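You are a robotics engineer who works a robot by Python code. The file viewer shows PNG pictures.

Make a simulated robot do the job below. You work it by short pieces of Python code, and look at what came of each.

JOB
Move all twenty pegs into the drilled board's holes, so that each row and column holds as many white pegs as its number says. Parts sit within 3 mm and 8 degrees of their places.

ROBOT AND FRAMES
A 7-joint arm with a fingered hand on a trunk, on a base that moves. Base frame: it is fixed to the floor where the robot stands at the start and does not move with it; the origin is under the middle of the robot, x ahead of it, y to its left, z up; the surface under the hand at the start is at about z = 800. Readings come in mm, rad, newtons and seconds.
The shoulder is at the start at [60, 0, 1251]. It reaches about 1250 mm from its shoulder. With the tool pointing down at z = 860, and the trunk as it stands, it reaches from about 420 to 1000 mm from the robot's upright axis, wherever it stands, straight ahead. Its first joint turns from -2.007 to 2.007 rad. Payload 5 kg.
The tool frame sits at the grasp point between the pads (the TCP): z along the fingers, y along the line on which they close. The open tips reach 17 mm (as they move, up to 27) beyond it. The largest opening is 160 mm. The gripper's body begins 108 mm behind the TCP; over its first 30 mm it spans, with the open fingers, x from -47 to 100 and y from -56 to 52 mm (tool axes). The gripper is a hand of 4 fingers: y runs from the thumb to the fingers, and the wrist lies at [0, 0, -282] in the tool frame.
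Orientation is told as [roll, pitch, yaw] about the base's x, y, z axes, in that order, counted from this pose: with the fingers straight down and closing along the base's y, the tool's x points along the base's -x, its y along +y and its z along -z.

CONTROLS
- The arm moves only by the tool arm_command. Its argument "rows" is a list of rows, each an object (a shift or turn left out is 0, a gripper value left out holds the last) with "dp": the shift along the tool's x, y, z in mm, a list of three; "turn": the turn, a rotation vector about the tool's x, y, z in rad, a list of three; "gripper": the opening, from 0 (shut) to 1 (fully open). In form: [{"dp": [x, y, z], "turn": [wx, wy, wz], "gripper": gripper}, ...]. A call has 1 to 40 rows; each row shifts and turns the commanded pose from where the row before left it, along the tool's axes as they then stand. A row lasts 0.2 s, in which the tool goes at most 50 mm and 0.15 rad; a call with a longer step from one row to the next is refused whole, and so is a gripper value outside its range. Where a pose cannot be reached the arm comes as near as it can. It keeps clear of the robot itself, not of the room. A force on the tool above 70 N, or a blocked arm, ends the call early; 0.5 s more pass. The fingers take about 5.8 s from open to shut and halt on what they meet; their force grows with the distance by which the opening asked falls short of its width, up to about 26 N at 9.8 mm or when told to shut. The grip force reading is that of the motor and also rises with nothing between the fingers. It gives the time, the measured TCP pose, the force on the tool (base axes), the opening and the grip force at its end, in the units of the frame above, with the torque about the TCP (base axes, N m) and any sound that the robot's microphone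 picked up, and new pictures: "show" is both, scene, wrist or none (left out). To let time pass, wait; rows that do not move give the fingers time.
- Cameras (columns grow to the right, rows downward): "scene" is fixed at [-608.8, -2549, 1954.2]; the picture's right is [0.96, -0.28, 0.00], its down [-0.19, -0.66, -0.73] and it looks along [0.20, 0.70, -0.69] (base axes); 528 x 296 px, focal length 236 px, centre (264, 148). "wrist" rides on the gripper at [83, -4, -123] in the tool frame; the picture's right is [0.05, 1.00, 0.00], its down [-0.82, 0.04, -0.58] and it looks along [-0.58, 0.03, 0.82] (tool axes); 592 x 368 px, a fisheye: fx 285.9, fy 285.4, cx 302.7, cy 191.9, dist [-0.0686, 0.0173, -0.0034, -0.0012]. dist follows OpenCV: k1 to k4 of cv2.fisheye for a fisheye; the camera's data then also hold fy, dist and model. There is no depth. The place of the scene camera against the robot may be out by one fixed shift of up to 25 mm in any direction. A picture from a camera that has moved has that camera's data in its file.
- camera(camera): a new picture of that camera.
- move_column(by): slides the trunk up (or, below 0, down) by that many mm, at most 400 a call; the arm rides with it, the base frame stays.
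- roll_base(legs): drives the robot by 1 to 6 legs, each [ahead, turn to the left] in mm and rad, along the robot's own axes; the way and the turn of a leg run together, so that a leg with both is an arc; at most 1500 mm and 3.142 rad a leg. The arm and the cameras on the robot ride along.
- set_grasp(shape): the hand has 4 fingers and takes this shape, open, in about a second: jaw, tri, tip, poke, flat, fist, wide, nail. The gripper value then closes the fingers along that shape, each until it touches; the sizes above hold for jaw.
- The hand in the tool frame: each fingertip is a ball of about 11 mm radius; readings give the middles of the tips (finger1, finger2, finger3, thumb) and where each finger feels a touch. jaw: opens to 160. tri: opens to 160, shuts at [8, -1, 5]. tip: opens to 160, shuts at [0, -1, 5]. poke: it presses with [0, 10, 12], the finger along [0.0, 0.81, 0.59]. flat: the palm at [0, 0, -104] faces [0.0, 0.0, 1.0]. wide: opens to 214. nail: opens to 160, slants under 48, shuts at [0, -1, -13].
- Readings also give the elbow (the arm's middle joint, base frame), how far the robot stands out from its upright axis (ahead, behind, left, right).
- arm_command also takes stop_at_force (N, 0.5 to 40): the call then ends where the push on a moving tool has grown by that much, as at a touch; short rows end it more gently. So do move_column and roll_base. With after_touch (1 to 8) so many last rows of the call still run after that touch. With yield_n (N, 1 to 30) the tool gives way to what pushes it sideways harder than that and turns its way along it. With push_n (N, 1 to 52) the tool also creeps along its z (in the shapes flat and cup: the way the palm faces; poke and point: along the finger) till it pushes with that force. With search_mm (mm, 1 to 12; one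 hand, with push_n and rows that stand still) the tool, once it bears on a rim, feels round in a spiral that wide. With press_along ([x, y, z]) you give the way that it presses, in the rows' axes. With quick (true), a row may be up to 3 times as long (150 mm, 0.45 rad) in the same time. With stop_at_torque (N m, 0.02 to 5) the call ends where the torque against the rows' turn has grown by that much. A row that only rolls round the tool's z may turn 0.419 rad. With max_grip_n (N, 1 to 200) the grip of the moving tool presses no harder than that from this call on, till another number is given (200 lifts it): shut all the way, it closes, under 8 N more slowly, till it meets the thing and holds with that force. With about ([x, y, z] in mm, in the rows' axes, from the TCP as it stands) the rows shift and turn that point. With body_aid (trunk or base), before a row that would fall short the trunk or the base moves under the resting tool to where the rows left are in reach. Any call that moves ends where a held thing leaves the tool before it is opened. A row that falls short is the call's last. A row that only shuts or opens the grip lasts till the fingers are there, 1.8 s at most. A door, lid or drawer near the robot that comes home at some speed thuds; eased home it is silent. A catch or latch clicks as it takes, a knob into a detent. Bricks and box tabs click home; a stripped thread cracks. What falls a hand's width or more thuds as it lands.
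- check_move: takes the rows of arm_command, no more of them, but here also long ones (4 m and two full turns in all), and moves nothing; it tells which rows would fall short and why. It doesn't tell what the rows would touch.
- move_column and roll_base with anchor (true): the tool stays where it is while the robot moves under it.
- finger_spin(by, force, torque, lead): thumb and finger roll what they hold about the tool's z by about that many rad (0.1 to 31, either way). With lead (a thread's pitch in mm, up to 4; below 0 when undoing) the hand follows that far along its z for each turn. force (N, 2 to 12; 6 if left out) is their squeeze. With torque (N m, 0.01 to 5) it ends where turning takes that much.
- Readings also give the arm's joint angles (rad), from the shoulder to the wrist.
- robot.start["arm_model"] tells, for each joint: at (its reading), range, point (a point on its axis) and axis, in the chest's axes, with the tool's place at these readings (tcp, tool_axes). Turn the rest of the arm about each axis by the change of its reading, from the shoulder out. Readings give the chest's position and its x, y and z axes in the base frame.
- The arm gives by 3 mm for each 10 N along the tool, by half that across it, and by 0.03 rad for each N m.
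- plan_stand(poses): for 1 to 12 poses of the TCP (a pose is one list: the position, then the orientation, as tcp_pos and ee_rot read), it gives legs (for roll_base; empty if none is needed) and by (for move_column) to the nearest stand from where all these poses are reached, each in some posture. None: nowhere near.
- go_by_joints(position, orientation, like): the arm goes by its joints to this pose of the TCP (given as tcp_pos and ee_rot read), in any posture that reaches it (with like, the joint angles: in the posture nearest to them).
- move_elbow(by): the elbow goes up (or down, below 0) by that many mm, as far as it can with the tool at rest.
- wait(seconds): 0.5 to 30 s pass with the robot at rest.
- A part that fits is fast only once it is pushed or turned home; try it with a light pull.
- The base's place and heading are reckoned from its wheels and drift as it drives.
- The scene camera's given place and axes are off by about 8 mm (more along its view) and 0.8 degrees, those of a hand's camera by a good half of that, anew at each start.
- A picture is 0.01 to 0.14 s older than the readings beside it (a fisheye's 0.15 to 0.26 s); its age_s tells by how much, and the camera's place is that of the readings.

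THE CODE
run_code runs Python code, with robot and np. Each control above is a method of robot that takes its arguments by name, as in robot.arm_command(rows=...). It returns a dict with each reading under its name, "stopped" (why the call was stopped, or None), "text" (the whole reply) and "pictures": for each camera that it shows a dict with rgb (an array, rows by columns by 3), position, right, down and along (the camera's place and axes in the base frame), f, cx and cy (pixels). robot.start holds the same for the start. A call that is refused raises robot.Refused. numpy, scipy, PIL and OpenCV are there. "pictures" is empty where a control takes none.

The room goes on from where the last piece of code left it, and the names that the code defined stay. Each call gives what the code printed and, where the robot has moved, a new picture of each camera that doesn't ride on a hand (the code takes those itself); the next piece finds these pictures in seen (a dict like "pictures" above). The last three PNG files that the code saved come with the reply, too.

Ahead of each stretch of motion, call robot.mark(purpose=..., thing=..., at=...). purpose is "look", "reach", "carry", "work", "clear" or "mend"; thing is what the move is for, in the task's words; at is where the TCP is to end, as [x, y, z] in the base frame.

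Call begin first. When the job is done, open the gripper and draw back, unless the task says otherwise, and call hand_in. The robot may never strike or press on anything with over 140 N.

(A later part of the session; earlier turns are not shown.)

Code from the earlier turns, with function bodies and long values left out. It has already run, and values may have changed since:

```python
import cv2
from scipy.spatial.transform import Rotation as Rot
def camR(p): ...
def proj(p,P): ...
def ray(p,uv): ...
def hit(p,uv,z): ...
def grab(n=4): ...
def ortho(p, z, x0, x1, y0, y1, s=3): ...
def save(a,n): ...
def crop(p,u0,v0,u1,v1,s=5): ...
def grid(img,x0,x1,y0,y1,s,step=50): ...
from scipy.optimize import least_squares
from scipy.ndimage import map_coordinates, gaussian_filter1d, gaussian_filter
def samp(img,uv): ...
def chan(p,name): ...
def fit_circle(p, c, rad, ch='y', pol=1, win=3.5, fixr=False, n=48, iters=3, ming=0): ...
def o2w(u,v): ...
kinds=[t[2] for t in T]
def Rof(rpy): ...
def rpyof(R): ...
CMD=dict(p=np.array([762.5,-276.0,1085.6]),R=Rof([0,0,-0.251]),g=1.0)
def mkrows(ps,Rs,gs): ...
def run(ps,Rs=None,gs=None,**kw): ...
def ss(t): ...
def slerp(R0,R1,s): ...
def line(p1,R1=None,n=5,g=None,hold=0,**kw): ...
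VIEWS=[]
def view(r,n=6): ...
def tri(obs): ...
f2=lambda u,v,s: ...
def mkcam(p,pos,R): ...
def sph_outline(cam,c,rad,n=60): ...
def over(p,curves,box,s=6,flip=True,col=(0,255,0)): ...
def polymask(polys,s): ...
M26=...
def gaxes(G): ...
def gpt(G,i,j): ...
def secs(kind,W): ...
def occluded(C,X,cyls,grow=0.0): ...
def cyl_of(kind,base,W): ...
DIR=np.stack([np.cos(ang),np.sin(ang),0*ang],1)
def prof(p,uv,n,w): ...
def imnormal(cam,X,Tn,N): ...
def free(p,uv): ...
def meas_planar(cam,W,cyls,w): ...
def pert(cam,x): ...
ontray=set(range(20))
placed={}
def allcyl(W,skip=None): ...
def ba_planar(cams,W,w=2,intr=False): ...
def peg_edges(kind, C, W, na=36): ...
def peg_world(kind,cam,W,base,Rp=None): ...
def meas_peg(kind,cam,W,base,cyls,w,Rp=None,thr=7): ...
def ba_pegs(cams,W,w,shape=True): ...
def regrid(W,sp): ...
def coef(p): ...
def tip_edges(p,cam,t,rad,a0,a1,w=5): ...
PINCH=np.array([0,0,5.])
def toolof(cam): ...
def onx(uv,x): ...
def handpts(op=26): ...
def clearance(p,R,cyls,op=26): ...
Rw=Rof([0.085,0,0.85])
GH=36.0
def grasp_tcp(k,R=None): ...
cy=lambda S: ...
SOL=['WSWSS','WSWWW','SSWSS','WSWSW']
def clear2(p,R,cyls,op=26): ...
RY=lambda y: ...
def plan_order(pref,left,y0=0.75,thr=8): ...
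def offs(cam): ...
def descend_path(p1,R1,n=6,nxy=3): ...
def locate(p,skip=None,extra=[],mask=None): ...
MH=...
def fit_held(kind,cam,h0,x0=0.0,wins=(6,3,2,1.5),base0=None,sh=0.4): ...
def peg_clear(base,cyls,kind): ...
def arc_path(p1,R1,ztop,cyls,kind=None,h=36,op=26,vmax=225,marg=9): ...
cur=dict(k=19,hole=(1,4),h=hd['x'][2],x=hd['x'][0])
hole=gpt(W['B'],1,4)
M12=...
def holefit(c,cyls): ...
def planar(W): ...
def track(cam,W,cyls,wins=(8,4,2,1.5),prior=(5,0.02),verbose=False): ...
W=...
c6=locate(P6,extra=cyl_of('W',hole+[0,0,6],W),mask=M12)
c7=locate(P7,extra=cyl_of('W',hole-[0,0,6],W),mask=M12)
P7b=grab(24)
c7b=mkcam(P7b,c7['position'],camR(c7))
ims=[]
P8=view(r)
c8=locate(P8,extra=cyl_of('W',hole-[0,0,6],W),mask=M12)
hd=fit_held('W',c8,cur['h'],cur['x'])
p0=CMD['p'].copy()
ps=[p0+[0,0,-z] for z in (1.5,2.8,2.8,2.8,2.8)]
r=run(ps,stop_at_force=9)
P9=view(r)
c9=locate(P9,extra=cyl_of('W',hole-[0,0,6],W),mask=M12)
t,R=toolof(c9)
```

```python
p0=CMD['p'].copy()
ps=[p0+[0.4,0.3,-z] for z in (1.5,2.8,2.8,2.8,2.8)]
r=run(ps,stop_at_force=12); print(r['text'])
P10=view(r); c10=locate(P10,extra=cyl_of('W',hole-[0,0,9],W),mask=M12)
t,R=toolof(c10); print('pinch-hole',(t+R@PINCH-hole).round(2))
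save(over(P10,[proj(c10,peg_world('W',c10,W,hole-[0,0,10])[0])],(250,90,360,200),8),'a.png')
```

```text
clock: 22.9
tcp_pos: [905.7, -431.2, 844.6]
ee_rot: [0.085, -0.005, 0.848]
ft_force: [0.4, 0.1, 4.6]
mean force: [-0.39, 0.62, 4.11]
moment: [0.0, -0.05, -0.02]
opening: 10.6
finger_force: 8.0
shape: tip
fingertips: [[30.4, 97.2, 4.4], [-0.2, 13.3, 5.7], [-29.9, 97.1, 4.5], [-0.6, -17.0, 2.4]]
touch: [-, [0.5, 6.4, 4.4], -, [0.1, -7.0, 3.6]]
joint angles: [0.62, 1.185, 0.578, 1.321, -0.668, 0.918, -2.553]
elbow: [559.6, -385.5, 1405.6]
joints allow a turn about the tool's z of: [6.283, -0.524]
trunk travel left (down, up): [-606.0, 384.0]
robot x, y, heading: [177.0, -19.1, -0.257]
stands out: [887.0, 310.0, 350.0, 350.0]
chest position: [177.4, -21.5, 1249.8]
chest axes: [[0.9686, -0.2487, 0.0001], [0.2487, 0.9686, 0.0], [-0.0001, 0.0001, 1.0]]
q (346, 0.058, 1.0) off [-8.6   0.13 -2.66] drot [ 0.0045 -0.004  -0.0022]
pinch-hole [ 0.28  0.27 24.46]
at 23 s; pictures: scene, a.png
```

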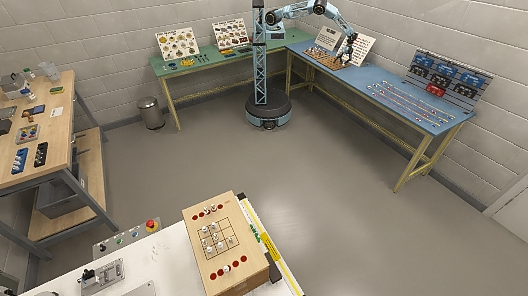

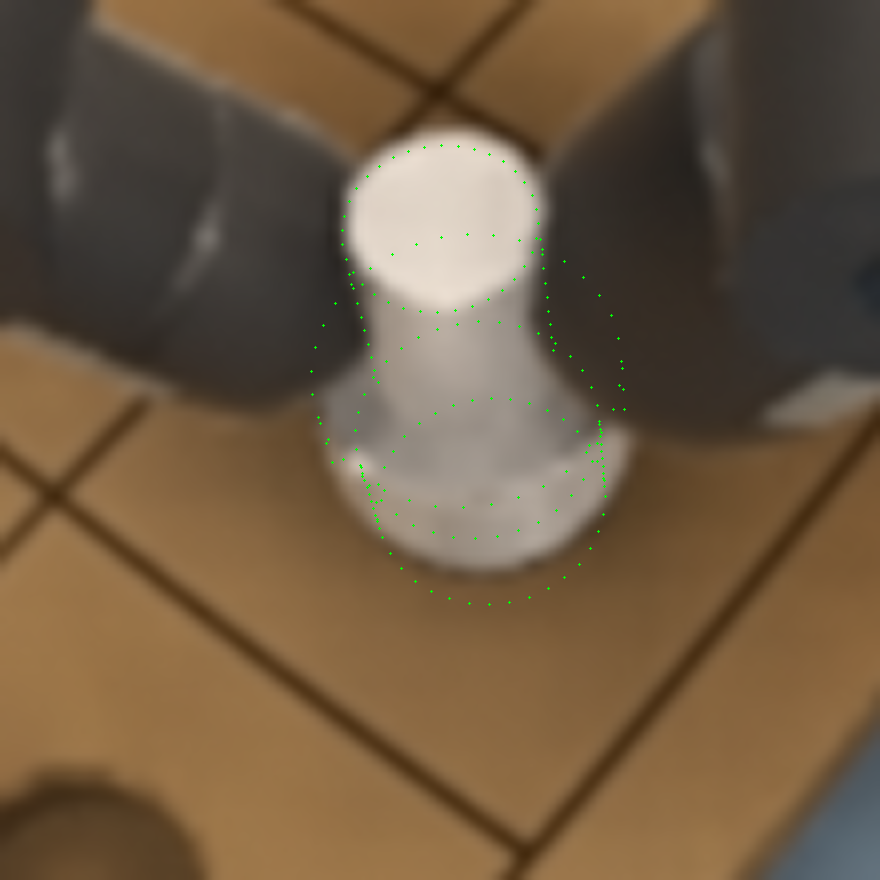

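```python
W['depth']=10.0; placed[(1,4)]=19
def handpts(op=26):
    d=(op-26)/2; segs=[((0,23+d,6.4,10.5),(0,41.4+d*.8,-15.6,11.5)),((0,41.4+d*.8,-15.6,11.5),(0,54.5,-53.5,13)),((0,-24.8-d,4,12.3),(0,-34.6-d*.8,-20.6,13.5)),((0,-34.6-d*.8,-20.6,13.5),(0,-57.6,-53.7,16))]
    for x in (30,-30): segs+=[((x,119,-9,10.5),(x,97,4.5,10.5)),((x,97,4.5,10.5),(x,88,-25,12))]
    return np.vstack([np.linspace(a,b,10) for a,b in segs])
YS=np.round(np.arange(-0.2,1.31,0.05),2)
CL=np.full((20,len(YS),20,2),99.)
for k in range(19):
    for a,y in enumerate(YS):
        for m in range(19):
            if m!=k: CL[k,a,m]=clear2(grasp_tcp(k,RY(y)),RY(y),cy([m]),24)
def best_y(k,left):
    o=[m for m in left if m!=k]
    c=CL[k][:,o].min(1) if o else np.full((len(YS),2),99.)
    cost=3*np.maximum(0,9-c[:,0])+0.4*np.maximum(0,12-c[:,0])+2*np.maximum(0,8-c[:,1])+6*np.abs(YS-0.8)
    a=cost.argmin(); return cost[a],float(YS[a]),c[a]
beam={frozenset(range(19)):(0,[])}
for step in range(19):
    nb={}
    for L,(c,o) in beam.items():
        for k in L:
            cc,y,cl=best_y(k,L); prev=o[-1][0] if o else 19
            cc+=0.006*np.linalg.norm(W['pegs'][k]-W['pegs'][prev]); N=L-{k}
            if N not in nb or nb[N][0]>c+cc: nb[N]=(c+cc,o+[(k,y,cl.round(1).tolist())])
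    beam=dict(sorted(nb.items(),key=lambda t:t[1][0])[:500])
c,ORDER=list(beam.values())[0]; print(c)
holes=[(i,j) for j in range(4,-1,-1) for i in range(4) if (i,j)!=(1,4)]
PLAN=[]; pl=dict(placed); left=set(range(19))
for k,y,cl in ORDER:
    h=next(h for h in holes if SOL[h[0]][h[1]]==kinds[k]); holes.remove(h); left.remove(k)
    cyl=cy(left)+[c for (i,j),m in pl.items() for c in cyl_of(kinds[m],gpt(W['B'],i,j)-[0,0,10],W)]
    print(k,kinds[k],y,cl,h,np.round(clear2(gpt(W['B'],*h)+[0,0,GH-11]-Rw@PINCH,Rw,cyl,24),1)); pl[h]=k; PLAN.append((k,y,h))
```

```text
33.35971018881029
18 W 1.15 [8.7, 39.4] (3, 4) [ 59.3 132.7]
17 S 0.7 [11.8, 21.9] (0, 4) [19.6 47.7]
12 W 1.15 [11.4, 28.1] (1, 3) [10.  86.4]
16 W 0.85 [12.2, 40.4] (0, 2) [44.7 88.2]
11 S 0.75 [9.1, 28.2] (2, 4) [17.  47.7]
10 W 0.8 [13.7, 56.5] (1, 2) [10.  99.1]
15 S 0.8 [50.1, 123.0] (0, 3) [10.1 18.7]
6 W 1.3 [7.4, 47.8] (2, 2) [15.7 99.1]
5 S 0.8 [27.2, 111.4] (2, 3) [10.1 38.1]
0 S 0.8 [38.0, 118.1] (3, 3) [10.  70.6]
1 W 0.8 [14.8, 57.4] (3, 2) [10.1 99.1]
8 S 0.95 [9.4, 24.1] (0, 1) [10.  59.6]
2 S 0.3 [11.7, 48.6] (1, 1) [10.  64.5]
7 W 0.8 [30.2, 101.9] (0, 0) [10.1 16.2]
9 W 0.75 [11.8, 17.2] (1, 0) [10.1 18.5]
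14 S 1.2 [11.6, 44.5] (2, 1) [10.  70.6]
13 W 0.8 [52.2, 131.9] (3, 0) [ 14.9 132.7]
4 S 0.85 [12.1, 43.4] (3, 1) [10.  38.1]
3 S 0.8 [99.0, 99.0] (2, 0) [10.1 47.7]
at 23 s; pictures: none, as the robot has not moved
```

```python
OP=24/160; OFFT=np.array([-7.9,-0.6,-4.3]); OFFB=np.array([-8.7,-0.1,-4.4]); ZE=885.
NAME={'W':'white peg','S':'silver peg'}
def short(r): print({k:(np.round(r[k],2).tolist() if k in r and k!='touch' else r.get(k)) for k in ('clock','mean force','opening','finger_force','touch')},'idle',np.round(r['fingertips'][0]),[l for l in r['text'].split('\n') if 'sound' in l or 'heard' in l or 'short' in l])
robot.mark(purpose="clear",thing="white peg",at=(CMD['p']+[0,0,30]).tolist())
r=run([CMD['p']],None,OP); short(r)
k,y,h=PLAN[0]; OFF=OFFT.copy(); R1=RY(y); tgt=grasp_tcp(k,R1)-OFF
robot.mark(purpose="reach",thing=NAME[kinds[k]],at=tgt.tolist())
ps,Rs=arc_path(tgt+[0,0,22],R1,ZE,allcyl(W),op=24)
r=run(ps+[ps[-1]]*3,Rs+[R1]*3); short(r)
P=view(r); c=locate(P,mask=M12|M26)
def check_pegs(c,ks,w=2.5):
    o={}
    for k in ks:
        b=np.array([*W['pegs'][k],W['T'][2]]); x=np.zeros(2)
        for ww in (w,1.5):
            idx,uv,n=meas_peg(kinds[k],c,W,b+[*x,0],allcyl(W,k),ww)
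            if len(idx)<25: break
            s=least_squares(lambda x:((proj(c,peg_world(kinds[k],c,W,b+[*x,0])[0][idx])-uv)*n).sum(1),x,loss='cauchy',f_scale=0.4); x=s.x
        else: o[k]=(x.round(1).tolist(),len(idx),float(np.median(np.abs(s.fun)).round(2)))
    return o
print(check_pegs(c,sorted(ontray)))
def tops(c): return [proj(c,np.array([x,y,z1])+r*DIR) for x,y,r,z0,z1 in allcyl(W) if r<7]
save(over(P,tops(c),(0,0,592,368),2.4),'b.png')
```

```text
{'clock': 24.7, 'mean force': [-0.28, 0.04, 0.95], 'opening': 23.9, 'finger_force': 0.1, 'touch': None} idle [ 30. 121. -12.] []
path 17 rows, clearance 4.0
{'clock': 28.8, 'mean force': [-0.27, -0.09, -0.1], 'opening': 23.9, 'finger_force': 0.1, 'touch': None} idle [ 29. 124. -15.] []
q (179, 0.127, 0.99) off [-7.53  0.16 -1.97] drot [ 0.0029 -0.0017 -0.004 ]
{0: ([0.3, -0.2], 81, 0.46), 1: ([0.1, 0.1], 68, 0.19), 4: ([0.3, -0.1], 56, 0.21), 5: ([0.4, 0.3], 93, 0.44), 6: ([0.0, -0.1], 101, 0.19), 7: ([0.1, 0.0], 77, 0.12), 9: ([0.1, 0.0], 102, 0.11), 10: ([0.2, 0.5], 87, 0.18), 11: ([0.3, 0.3], 51, 0.41), 12: ([0.1, 0.1], 91, 0.19), 14: ([0.1, -0.1], 80, 0.28), 15: ([0.2, -0.5], 55, 0.41), 16: ([0.0, 0.1], 85, 0.19), 18: ([0.0, -0.2], 87, 0.28)}
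at 29 s; pictures: scene, b.png
```

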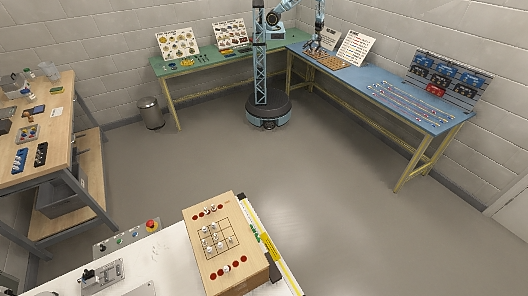

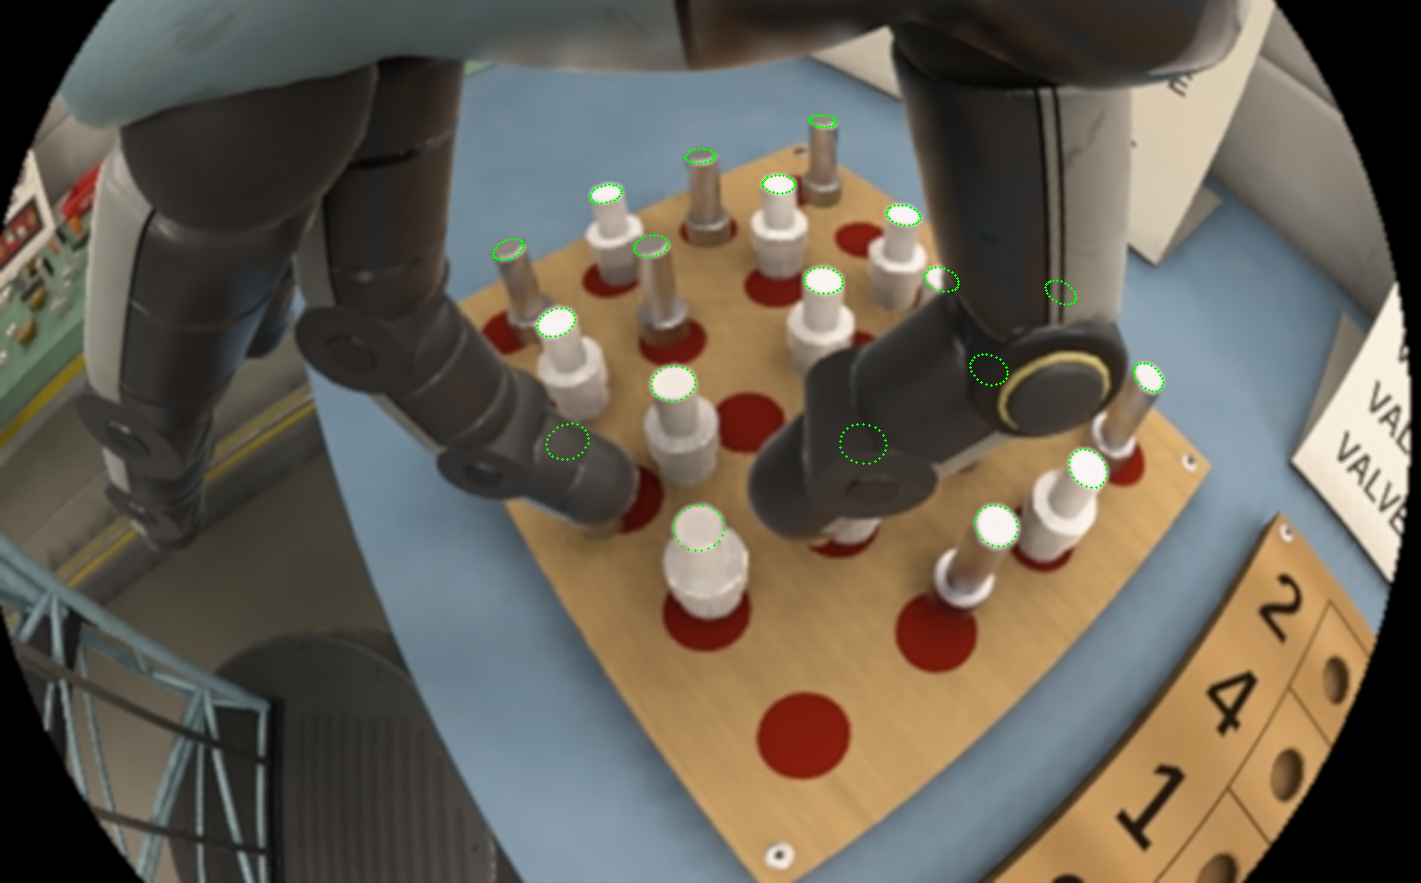

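```python
MA=M12|M26
def pick(k,y,c):
    global OFF,OFFT
    OFF=offs(c); R1=RY(y); tgt=grasp_tcp(k,R1)-OFF
    ps,Rs=descend_path(tgt,R1,4,2)
    r=run(ps+[tgt]*2,Rs+[R1]*2,[None]*5+[0.0],max_grip_n=8); short(r)
    P=view(r); c=locate(P,mask=MA); t,R=toolof(c); h=(t+R@PINCH)[2]-W['T'][2]
    hd=fit_held(kinds[k],c,h); OFF=offs(c); OFFT=0.5*OFFT+0.5*OFF
    cur.update(k=k,h=h-0.3,x=hd['x'][0]); cur['im']=[over(P,[hd['uv']],(255,95,355,200),4)]
    assert not r['stopped'] and 8<r['opening']<14 and r['finger_force']>3,'grip?'
    ontray.discard(k); return r
def carry(h):
    global OFF,OFFB
    k=cur['k']; hole=gpt(W['B'],*h); OFF=OFFB.copy(); cur['hole']=h
    tgt=hole+[0,0,6+cur['h']]-Rw@PINCH-OFF
    robot.mark(purpose="carry",thing=NAME[kinds[k]],at=(tgt-[0,0,16]).tolist())
    ps,Rs=arc_path(tgt,Rw,CMD['p'][2]+56,allcyl(W),kinds[k],op=12)
    r=run(ps+[tgt]*3,Rs+[Rw]*3); short(r)
    P=view(r); c=locate(P,extra=cyl_of(kinds[k],hole+[0,0,6],W),mask=MA); OFF=offs(c); OFFB=0.5*OFFB+0.5*OFF
    hd=fit_held(kinds[k],c,cur['h'],cur['x']); e=hd['base']-hole; print('base-hole',e.round(2)); cur.update(hd=hd,e=e,P=P,c=c)
    cur['im'].append(over(P,[hd['uv'],proj(c,hole+W['B'][5]*DIR)],(255,95,355,200),4))
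    assert not r['stopped'] and 8<r['opening']<14 and np.hypot(*e[:2])<4.5 and np.degrees(np.hypot(*hd['x'][3:]))<4 and hd['res']<0.55 and c['q'][2]>0.9,'carry?'
def top_err(c,k,base):
    s=secs(kinds[k],W)[-1]; q=dict(c); q['mask']=MH; x=np.zeros(2)
    for w in (5,2.5,1.5):
        idx,uv,n=meas_peg(kinds[k],q,W,base+[*x,0],[],w,thr=3.5); tag=peg_world(kinds[k],q,W,base)[3]; m=tag[idx]==tag.max()-1; idx,uv,n=idx[m],uv[m],n[m]
        so=least_squares(lambda x:((proj(q,peg_world(kinds[k],q,W,base+[*x,0])[0][idx])-uv)*n).sum(1),x,loss='soft_l1',f_scale=0.5); x=so.x
    return x,float(np.median(np.abs(so.fun)))
def insert():
    e=cur['e']; p0=CMD['p'].copy(); k=cur['k']; hole=gpt(W['B'],*cur['hole'])
    zs=[e[2]*0.7,1.5,-1.3,-4.5,-7.5,-9.8,-11,-11,-11]
    ps=[p0-np.r_[e[:2]*(0.85 if i==0 else 1),e[2]-z] for i,z in enumerate(zs)]
    r=run(ps,stop_at_force=8); short(r)
    P=view(r); c=locate(P,extra=cyl_of(kinds[k],hole-[0,0,9],W),mask=MA); t,R=toolof(c); d=t+R@PINCH-hole
    x,res=top_err(c,k,hole-[0,0,10]); print('pinch-hole',d.round(2),'depth',round(cur['h']-d[2],2),'top err',x.round(2),round(res,2))
    cur['im'].append(over(P,[proj(c,hole+[0,0,secs(kinds[k],W)[-1][2]-10]+6*DIR)],(255,95,355,200),4)); cur['Pi']=P
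    assert not r['stopped'] and np.hypot(*x)<2.3 and cur['h']-d[2]>8.5,'insert?'
    placed[cur['hole']]=k
OFFB[2]+=1.2
pick(k,y,c); carry(h)
save(np.hstack(cur['im']),'a.png'); save(over(cur['P'],tops(cur['c']),(0,0,592,368),2),'b.png')
```

```text
{'clock': 31.5, 'mean force': [-0.18, -0.05, 0.24], 'opening': 10.1, 'finger_force': 7.7, 'touch': [None, [0.2, 5.7, 5.0], None, [0.5, -7.4, 5.1]]} idle [ 31. 114.  -6.] []
q (151, 0.116, 0.99) off [-7.5  -0.19 -3.83] drot [ 0.0032 -0.001  -0.0041]
held x,y,h [-0.82  0.12 34.08] tilt deg [0.07 0.85] n 76 nbottom 17 res 0.26
path 16 rows, clearance 10.6
{'clock': 35.5, 'mean force': [-0.04, 0.44, -0.43], 'opening': 10.0, 'finger_force': 7.7, 'touch': [None, [-0.1, 5.6, 5.0], None, [0.5, -6.8, 3.8]]} idle [30. 95.  5.] []
q (478, 0.04, 1.0) off [-9.14 -0.5  -4.82] drot [-0.0021 -0.0003  0.0012]
held x,y,h [-0.78  0.26 33.85] tilt deg [-0.58  0.5 ] n 73 nbottom 17 res 0.28
base-hole [-0.41  0.02  4.39]
at 36 s; pictures: scene, a.png, b.png
```

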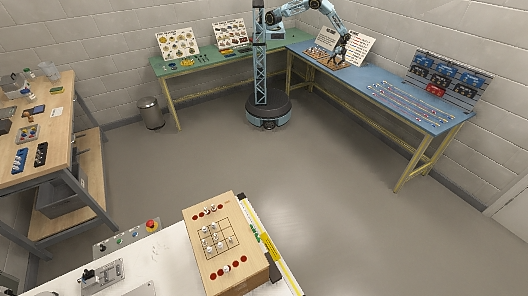

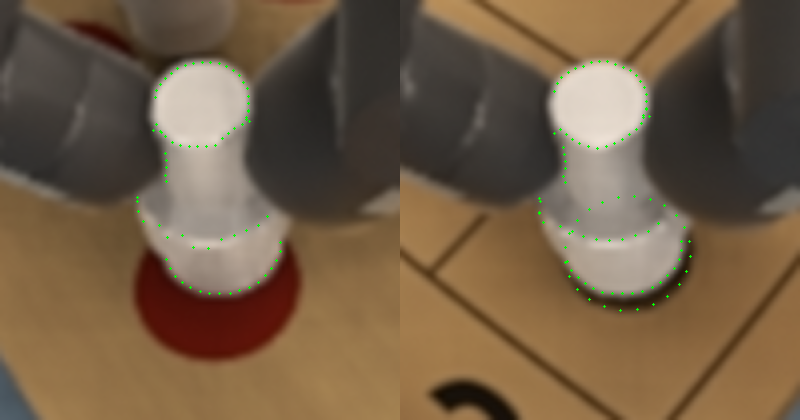

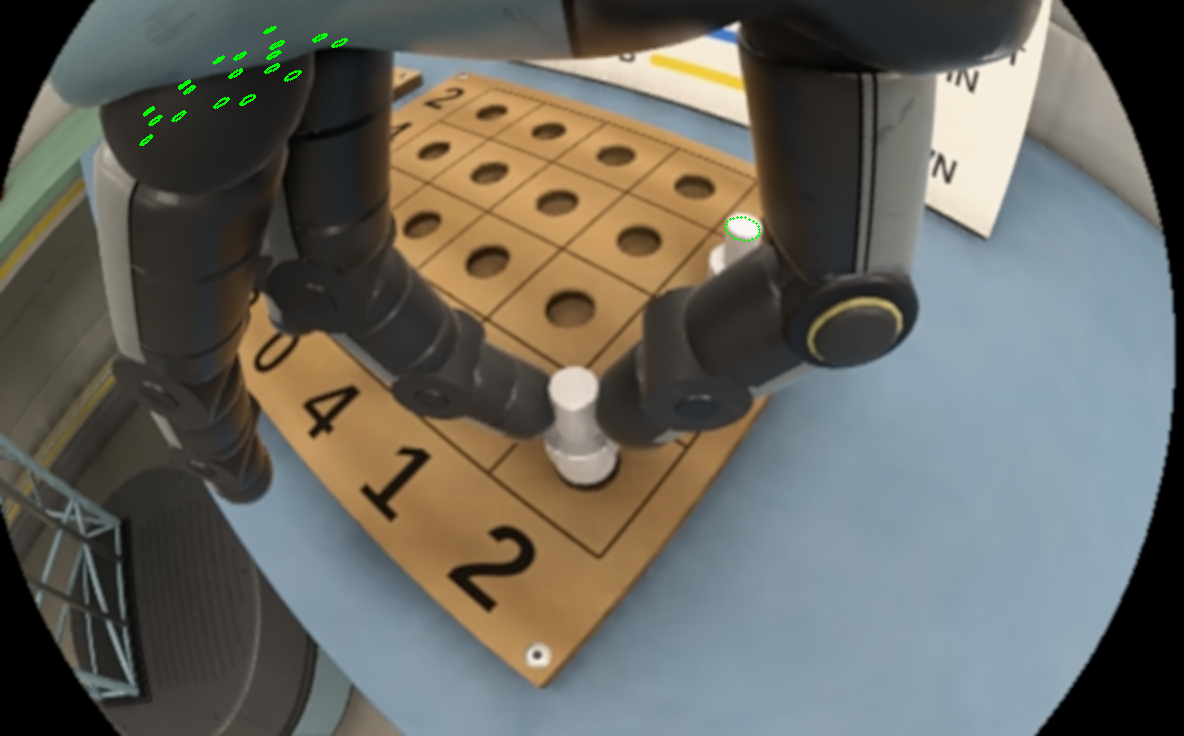

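```python
def release():
    robot.mark(purpose="clear",thing=NAME[kinds[cur['k']]],at=CMD['p'].tolist())
    r=run([CMD['p']],None,OP); assert r['opening']>21
def approach(k,y):
    global OFF
    OFF=OFFT.copy(); R1=RY(y); tgt=grasp_tcp(k,R1)-OFF
    robot.mark(purpose="reach",thing=NAME[kinds[k]],at=tgt.tolist())
    ps,Rs=arc_path2(tgt,R1,ZE,k)
    r=run(ps+[tgt]*2,Rs+[R1]*2); assert not r['stopped']
    P=view(r); c=locate(P,mask=MA); o=check_pegs(c,sorted(ontray)); print('target',o.get(k),'moved',{m:v for m,v in o.items() if np.hypot(*v[0])>1.0})
    t,R=toolof(c); d=R.T@(np.array([*W['pegs'][k],W['T'][2]+GH])-t)-PINCH; print('peg in pinch',d.round(2))
    cur['Pa']=P; cur['ca']=c
    assert np.linalg.norm(d)<4 and c['q'][2]>0.9 and k in o and np.hypot(*o[k][0])<1.5,'approach?'
    return c
def arc_path2(p1,R1,ztop,k,vmax=225):
    # empty hand: the peg just left and the next one are checked apart from the rest
    p0=CMD['p'];R0=CMD['R'];D=np.linalg.norm((p1-p0)[:2]); a=np.linalg.norm(Rot.from_matrix(R0.T@R1).as_rotvec())
    Txy=max(1.5*D/vmax,1.5*a/0.68,0.8); up=max(ztop-p0[2],0); dn=p0[2]+up-p1[2]; Tl=0.5+up/110; Td=0.7+abs(dn)/100
    def at(t,t1,td):
        s=ss((t-t1)/Txy); p=p0+(p1-p0)*s; p[2]=p0[2]+up*ss(t/Tl)-dn*ss((t-td)/Td); return p,slerp(R0,R1,s)
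    cyls=allcyl(W); ends=[c for c in cyls if min(np.hypot(*(np.array(c[:2])-(q+OFF)[:2])) for q in (p0,p1))<8]; rest=[c for c in cyls if c not in ends]
    cl=lambda p,R:np.array([min(clear2(p+OFF,R,ends,24)),min(clear2(p+OFF,R,rest,24))])
    c0=np.minimum([3,8],cl(p0,R0)-0.7); c1=np.minimum([3.3,8],cl(p1,R1)-0.7)
    for t1 in np.arange(0.3,Tl+0.11,0.1):
        if all((cl(*at(t,t1-0.12,99))>=c0).all() for t in np.arange(0.05,Tl+0.3,0.05)): break
    for lag in np.arange(0.3,Td+0.11,0.1):
        td=t1+Txy+lag-Td
        if all((cl(*at(t,t1+0.15,td))>=c1).all() for t in np.arange(max(td,Tl),td+Td,0.05)): break
    Tt=td+Td; n=int(np.ceil(Tt/0.2)); P=[at(Tt*(i+1)/n,t1,td) for i in range(n)]
    print('path',n,'rows, clearance',np.min([cl(*at(t,t1,td)) for t in np.arange(0,Tt,0.05)],0).round(1))
    return [p for p,_ in P],[R for _,R in P]
def pick(k,y,c):
    global OFF,OFFT
    o=offs(c); OFF=OFFT+(o-OFFT)*[0.8,0.8,0.3]; R1=RY(y); tgt=grasp_tcp(k,R1)-OFF
    r=run([tgt]*2,None,0.0,max_grip_n=8); short(r)
    P=view(r); c=locate(P,mask=MA); t,R=toolof(c); h=(t+R@PINCH)[2]-W['T'][2]
    hd=fit_held(kinds[k],c,h); OFF=offs(c); OFFT=0.6*OFFT+0.4*OFF
    cur.update(k=k,h=h-0.2,x=hd['x'][0]); cur['im']=[over(P,[hd['uv']],(255,95,355,200),4)]
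    print('base moved',(hd['base']-[*W['pegs'][k],W['T'][2]]).round(2))
    assert not r['stopped'] and 8<r['opening']<14 and r['finger_force']>3,'grip?'
    ontray.discard(k); return r
insert(); im0=np.hstack(cur['im']); release()
k,y,h=PLAN[1]; c=approach(k,y); pick(k,y,c); carry(h)
save(im0,'c.png'); save(np.hstack(cur['im']),'a.png'); save(over(cur['P'],tops(cur['c']),(0,0,592,368),2),'b.png')
```

```text
{'clock': 37.5, 'mean force': [-0.03, 0.33, 2.8], 'opening': 10.5, 'finger_force': 8.1, 'touch': [None, [-0.4, 6.0, 4.6], None, [-0.6, -7.4, 5.4]]} idle [30. 95.  5.] []
q (454, 0.031, 1.0) off [-9.14 -0.47 -3.76] drot [-0.0026 -0.0006  0.0009]
pinch-hole [-0.03 -0.39 23.89] depth 9.95 top err [0.47 0.69] 0.19
path 19 rows, clearance [ 4.  11.8]
q (229, 0.064, 1.0) off [-8.03  0.4  -3.74] drot [-0.0005  0.0012 -0.0037]
target ([-0.4, 0.1], 65, 0.39) moved {0: ([-1.0, -0.8], 35, 0.35)}
peg in pinch [ 0.26 -0.85  0.25]
{'clock': 45.3, 'mean force': None, 'opening': 10.8, 'finger_force': 7.7, 'touch': [None, [0.4, 3.6, 4.2], None, [1.1, -8.2, 4.5]]} idle [ 29. 109.  -2.] []
q (227, 0.082, 0.99) off [-8.15  0.1  -3.97] drot [-0.0011  0.0008 -0.0037]
held x,y,h [-1.47 -1.52 36.02] tilt deg [2.99 0.45] n 73 nbottom 2 res 0.23
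base moved [ 1.63  1.51 -0.1 ]
path 18 rows, clearance 12.1
{'clock': 49.7, 'mean force': [-0.04, 0.02, -0.55], 'opening': 10.8, 'finger_force': 7.7, 'touch': [None, [-0.4, 5.5, 5.1], None, [0.9, -6.9, 4.0]]} idle [ 30. 106.  -0.] []
q (447, 0.045, 1.0) off [-8.53 -0.77 -4.08] drot [-0.0012 -0.0013  0.0023]
held x,y,h [-1.51 -0.48 35.82] tilt deg [ 5.   -3.35] n 77 nbottom 15 res 0.28
base-hole [3.84 3.47 6.07]
Traceback (most recent call last):
  File "code34", line 44, in <module>
    k,y,h=PLAN[1]; c=approach(k,y); pick(k,y,c); carry(h)
                                                 ~~~~~^^^
  File "code33", line 23, in carry
    assert not r['stopped'] and 8<r['opening']<14 and np.hypot(*e[:2])<4.5 and np.degrees(np.hypot(*hd['x'][3:]))<4 and hd['res']<0.55 and c['q'][2]>0.9,'carry?'
           ^^^^^^^^^^^^^^^^^^^^^^^^^^^^^^^^^^^^^^^^^^^^^^^^^^^^^^^^^^^^^^^^^^^^^^^^^^^^^^^^^^^^^^^^^^^^^^^^^^^^^^^^^^^^^^^^^^^^^^^^^^^^^^^^^^^^^^^^^^^^^
AssertionError: carry?
at 50 s; pictures: scene
```

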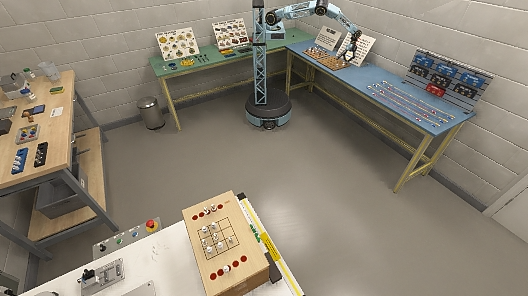

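```python
Pa,Pg,Pc=VIEWS[-3:]
def camof(p): return mkcam(p,*p['cam'])
box=(265,100,345,195); hole=gpt(W['B'],*h); b0=np.array([*W['pegs'][k],W['T'][2]])
def vis_outline(kind,c,b,Rp=None):
    Rp=np.eye(3) if Rp is None else Rp
    X,_,_,_,Xl=peg_world(kind,c,W,b,Rp); return proj(c,X[~occluded(Rp.T@(c['position']-b),Xl,cyl_of(kind,[0,0,0],W),-0.02)])
row1=np.hstack([np.clip(over(p,[],box,6)*1.5,0,255) for p in (Pa,Pg,Pc)])
row2=np.hstack([over(Pa,[vis_outline('S',camof(Pa),b0)],box,6),over(Pg,[vis_outline('S',camof(Pg),b0)],box,6),over(Pc,[vis_outline('S',camof(Pc),cur['hd']['base'],cur['hd']['Rp'])],box,6)])
save(np.vstack([row1,row2]),'a.png'); save(over(Pc,tops(cur['c']),(0,0,592,368),2),'b.png')
```

```text
at 50 s; pictures: a.png, b.png
```

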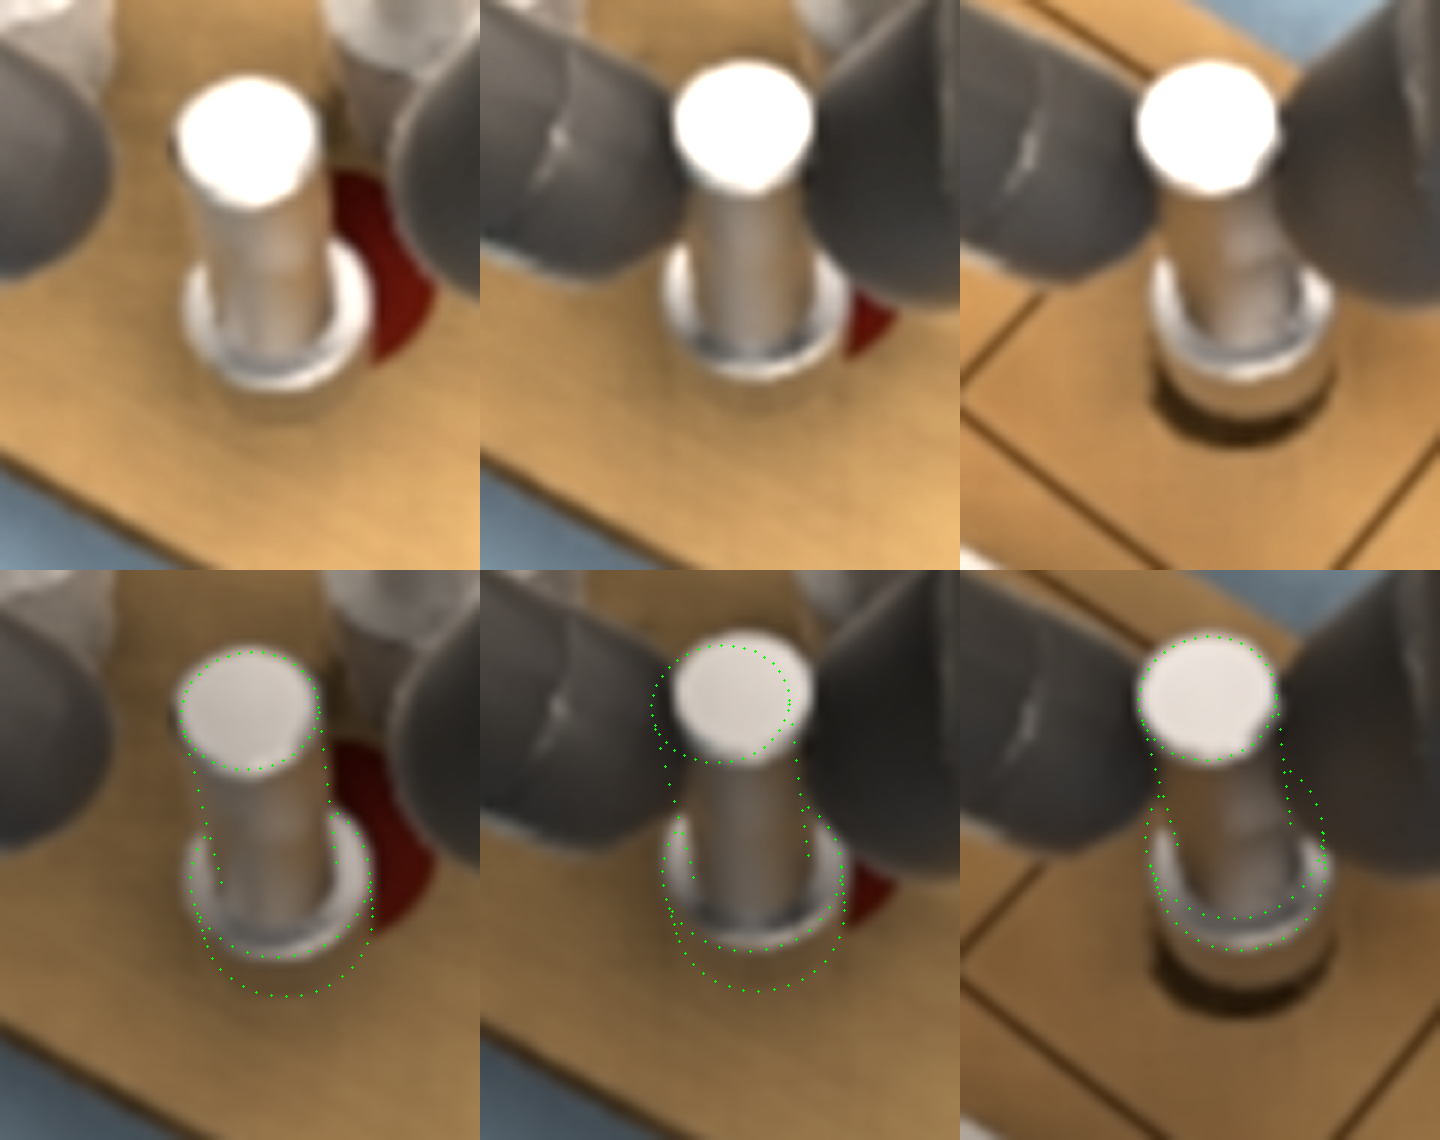

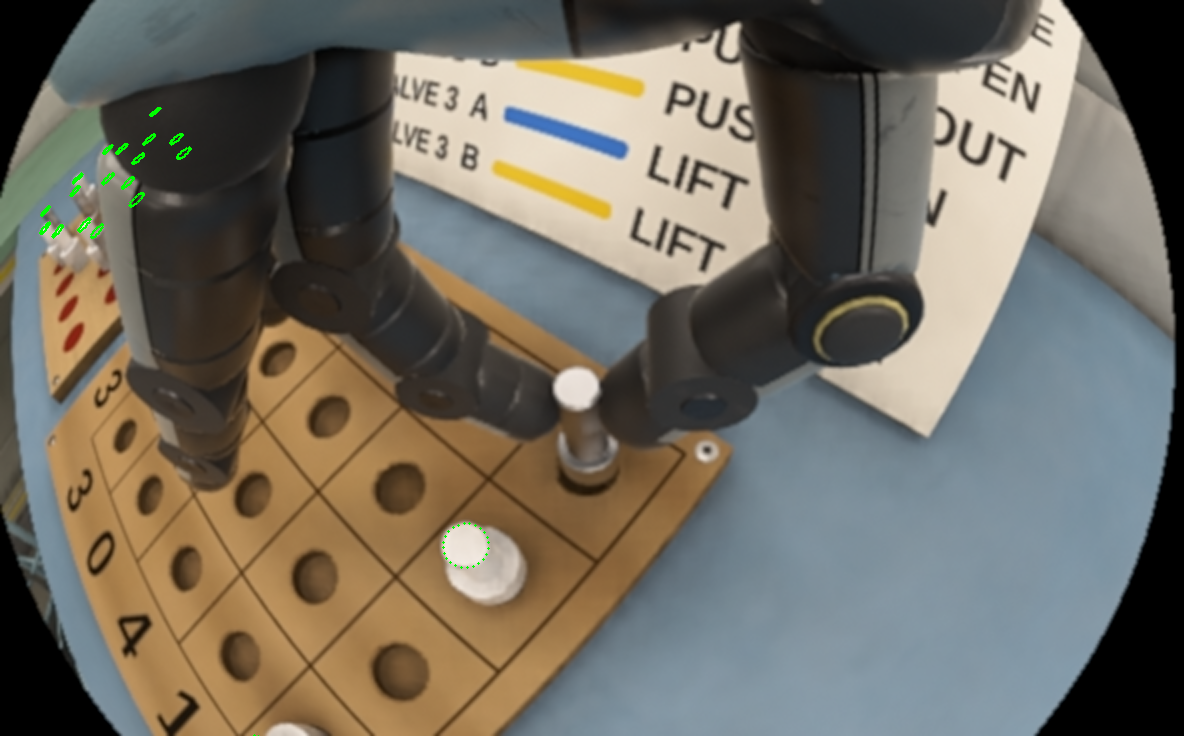

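```python
def meas_held(kind,cam,base,Rp,w,tags,thr=3):
    X,Tn,N,tag,Xl=peg_world(kind,cam,W,base,Rp); uv,n=imnormal(cam,X,Tn,N)
    ok=free(cam,uv)&np.isin(tag,tags)&~occluded(Rp.T@(cam['position']-base),Xl,cyl_of(kind,[0,0,0],W),-0.02); idx=np.where(ok)[0]
    s,v=prof(cam,uv[idx],n[idx],w); sc=(-gaussian_filter1d(v.mean(-1),5,axis=1,order=1,mode='nearest')*10)[:,20:-20]; s=s[20:-20]
    k=sc.argmax(1); good=(k>0)&(k<len(s)-1)&(sc.max(1)>thr)
    return idx[good],(uv[idx]+n[idx]*s[k][:,None])[good],n[idx][good]
def fit_held(kind,cam,h0,x0=0.0,sh=0.4):
    t,R=toolof(cam); pin=t+R@PINCH; c=dict(cam); c['mask']=MH
    def pose(x):
        Rp=Rot.from_rotvec([x[3],x[4],0]).as_matrix(); return pin+R@[x[0],x[1],0]-Rp[:,2]*x[2],Rp
    x=np.array([x0,-0.3,h0,0,0.])
    st=[(6,[1,11]),(3,[1,11]),(2,[0,1,11]),(1.5,[0,1,11])] if kind=='S' else [(6,[0,21]),(3,[0,21]),(2,[0,21,12]),(1.5,[0,21,12])]
    for w,tags in st:
        b,Rp=pose(x); idx,uv,n=meas_held(kind,c,b,Rp,w,tags)
        def f(x):
            b,Rp=pose(x); return np.r_[((proj(c,peg_world(kind,c,W,b,Rp)[0][idx])-uv)*n).sum(1),np.repeat([(x[2]-h0)/sh,(x[0]-x0)/1.5],16)*0.25]
        s=least_squares(f,x,loss='soft_l1' if w>2.5 else 'cauchy',f_scale=max(0.4,w/6),x_scale=[1,1,1,.03,.03]); x=s.x
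    b,Rp=pose(x); tag=peg_world(kind,c,W,b,Rp)[3][idx]; rr=s.fun[:len(idx)]
    print('held x,y,h',x[:3].round(2),'tilt deg',np.degrees(x[3:]).round(2),{int(g):(int((tag==g).sum()),round(float(np.median(rr[tag==g])),2)) for g in set(tag)},'res',np.median(np.abs(rr)).round(2))
    return dict(base=b,Rp=Rp,x=x,uv=uv,res=np.median(np.abs(rr)))
hd=fit_held('S',camof(Pg),cur['h']+.2); print(hd['base']-b0)
hd=fit_held('S',cur['c'],cur['h'],-1); cur.update(hd=hd,e=hd['base']-hole); print(cur['e'])
print(fit_held('W',c6,35.3,0.4)['base']-gpt(W['B'],1,4))
save(over(Pc,[vis_outline('S',camof(Pc),hd['base'],hd['Rp'])],box,8),'a.png')
```

```text
held x,y,h [-1.21 -1.56 36.02] tilt deg [0.5  3.09] {1: (21, 0.03), 11: (34, 0.18)} res 0.22
[-0.2026235  -0.25315549 -0.10029825]
held x,y,h [-1.09 -0.63 35.86] tilt deg [-1.23 -0.12] {0: (14, 0.15), 1: (22, -0.37), 11: (32, 0.3)} res 0.34
[ 1.65714236 -0.84162901  5.8304935 ]
held x,y,h [-0.29 -0.55 35.28] tilt deg [0.13 0.93] {0: (17, -0.07), 12: (3, -0.8), 21: (36, 0.01)} res 0.18
[-1.48425176  0.83061477  4.7596534 ]
at 50 s; pictures: a.png
```

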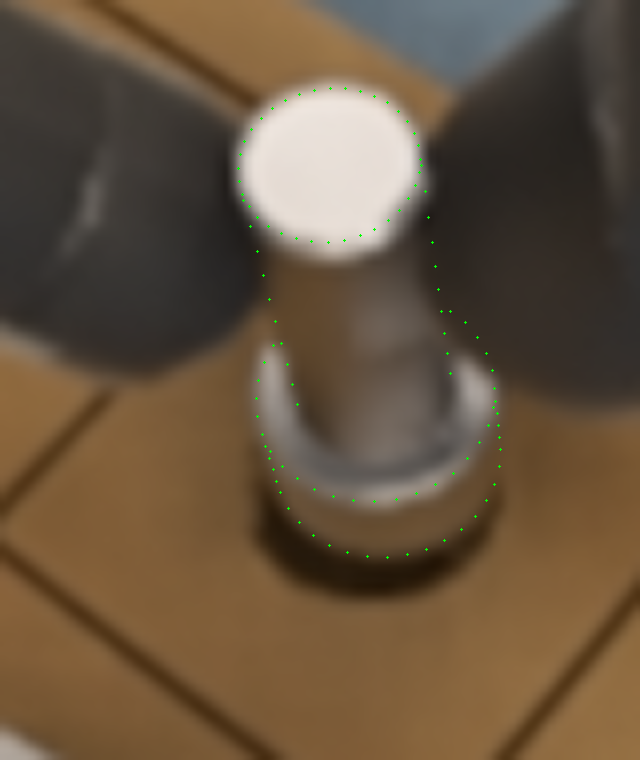

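```python
try: insert()
finally: save(np.hstack(cur['im']),'a.png')
```

```text
{'clock': 51.7, 'mean force': [0.47, -0.15, 2.75], 'opening': 10.9, 'finger_force': 8.0, 'touch': [None, [-0.5, 4.8, 5.3], None, [0.7, -7.1, 4.2]]} idle [ 30. 106.  -0.] []
q (411, 0.044, 1.0) off [-8.49 -0.77 -3.29] drot [-0.0021 -0.0013  0.0026]
pinch-hole [-1.23  0.37 25.69] depth 10.11 top err [-0.    1.01] 0.38
at 52 s; pictures: scene, a.png
```

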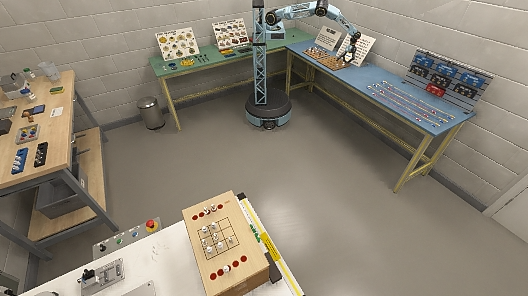

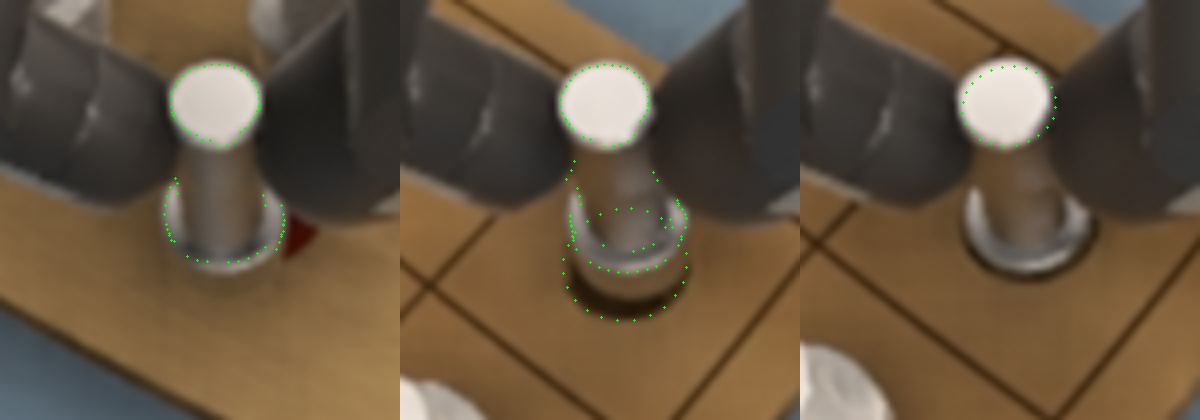

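```python
def grasp_tcp(k,R=None): R=Rw if R is None else R; return np.array([*W['pegs'][k],W['T'][2]+GH])-R@(PINCH+[0.2,-0.5,0])
def cycles(ns):
    ims=[]
    try:
        for n in ns:
            k,y,h=PLAN[n]; print('----',n,k,kinds[k],y,h)
            release(); cur['im']=[]; ims.append(cur['im'])
            c=approach(k,y)
            try: pick(k,y,c)
            finally: ims[-1]=cur['im']
            carry(h); insert()
    finally:
        z=np.zeros((420,400,3),np.uint8)
        save(cv2.resize(np.vstack([np.hstack((m+[z]*3)[:3]) for m in ims]),None,fx=0.7,fy=0.7,interpolation=cv2.INTER_AREA),'a.png')
        P=VIEWS[-1]; save(over(P,tops(camof(P)),(0,0,592,368),2),'b.png')
cycles([2,3])
```

```text
---- 2 12 W 1.15 (1, 3)
path 20 rows, clearance [ 4.5 11. ]
q (172, 0.132, 1.0) off [-6.5  -1.38 -4.24] drot [ 0.0016  0.0072 -0.0035]
target ([-0.1, 0.1], 62, 0.22) moved {}
peg in pinch [-0.31  1.25 -0.06]
{'clock': 58.5, 'mean force': None, 'opening': 9.0, 'finger_force': 2.4, 'touch': [None, [1.1, 4.4, 5.7], None, [0.0, -6.5, 5.0]]} idle [ 30. 122. -12.] []
q (171, 0.141, 1.0) off [-6.72 -0.97 -3.75] drot [ 0.0005  0.0049 -0.0031]
held x,y,h [ 0.37 -0.43 36.42] tilt deg [-0.06 -0.14] {0: (17, 0.0), 12: (3, 0.02), 21: (36, 0.1)} res 0.2
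base moved [ 0.01  0.01 -0.08]
Traceback (most recent call last):
  File "code38", line 17, in <module>
    cycles([2,3])
    ~~~~~~^^^^^^^
  File "code38", line 10, in cycles
    try: pick(k,y,c)
         ~~~~^^^^^^^
  File "code34", line 41, in pick
    assert not r['stopped'] and 8<r['opening']<14 and r['finger_force']>3,'grip?'
           ^^^^^^^^^^^^^^^^^^^^^^^^^^^^^^^^^^^^^^^^^^^^^^^^^^^^^^^^^^^^^^
AssertionError: grip?
at 58 s; pictures: scene, a.png, b.png
```

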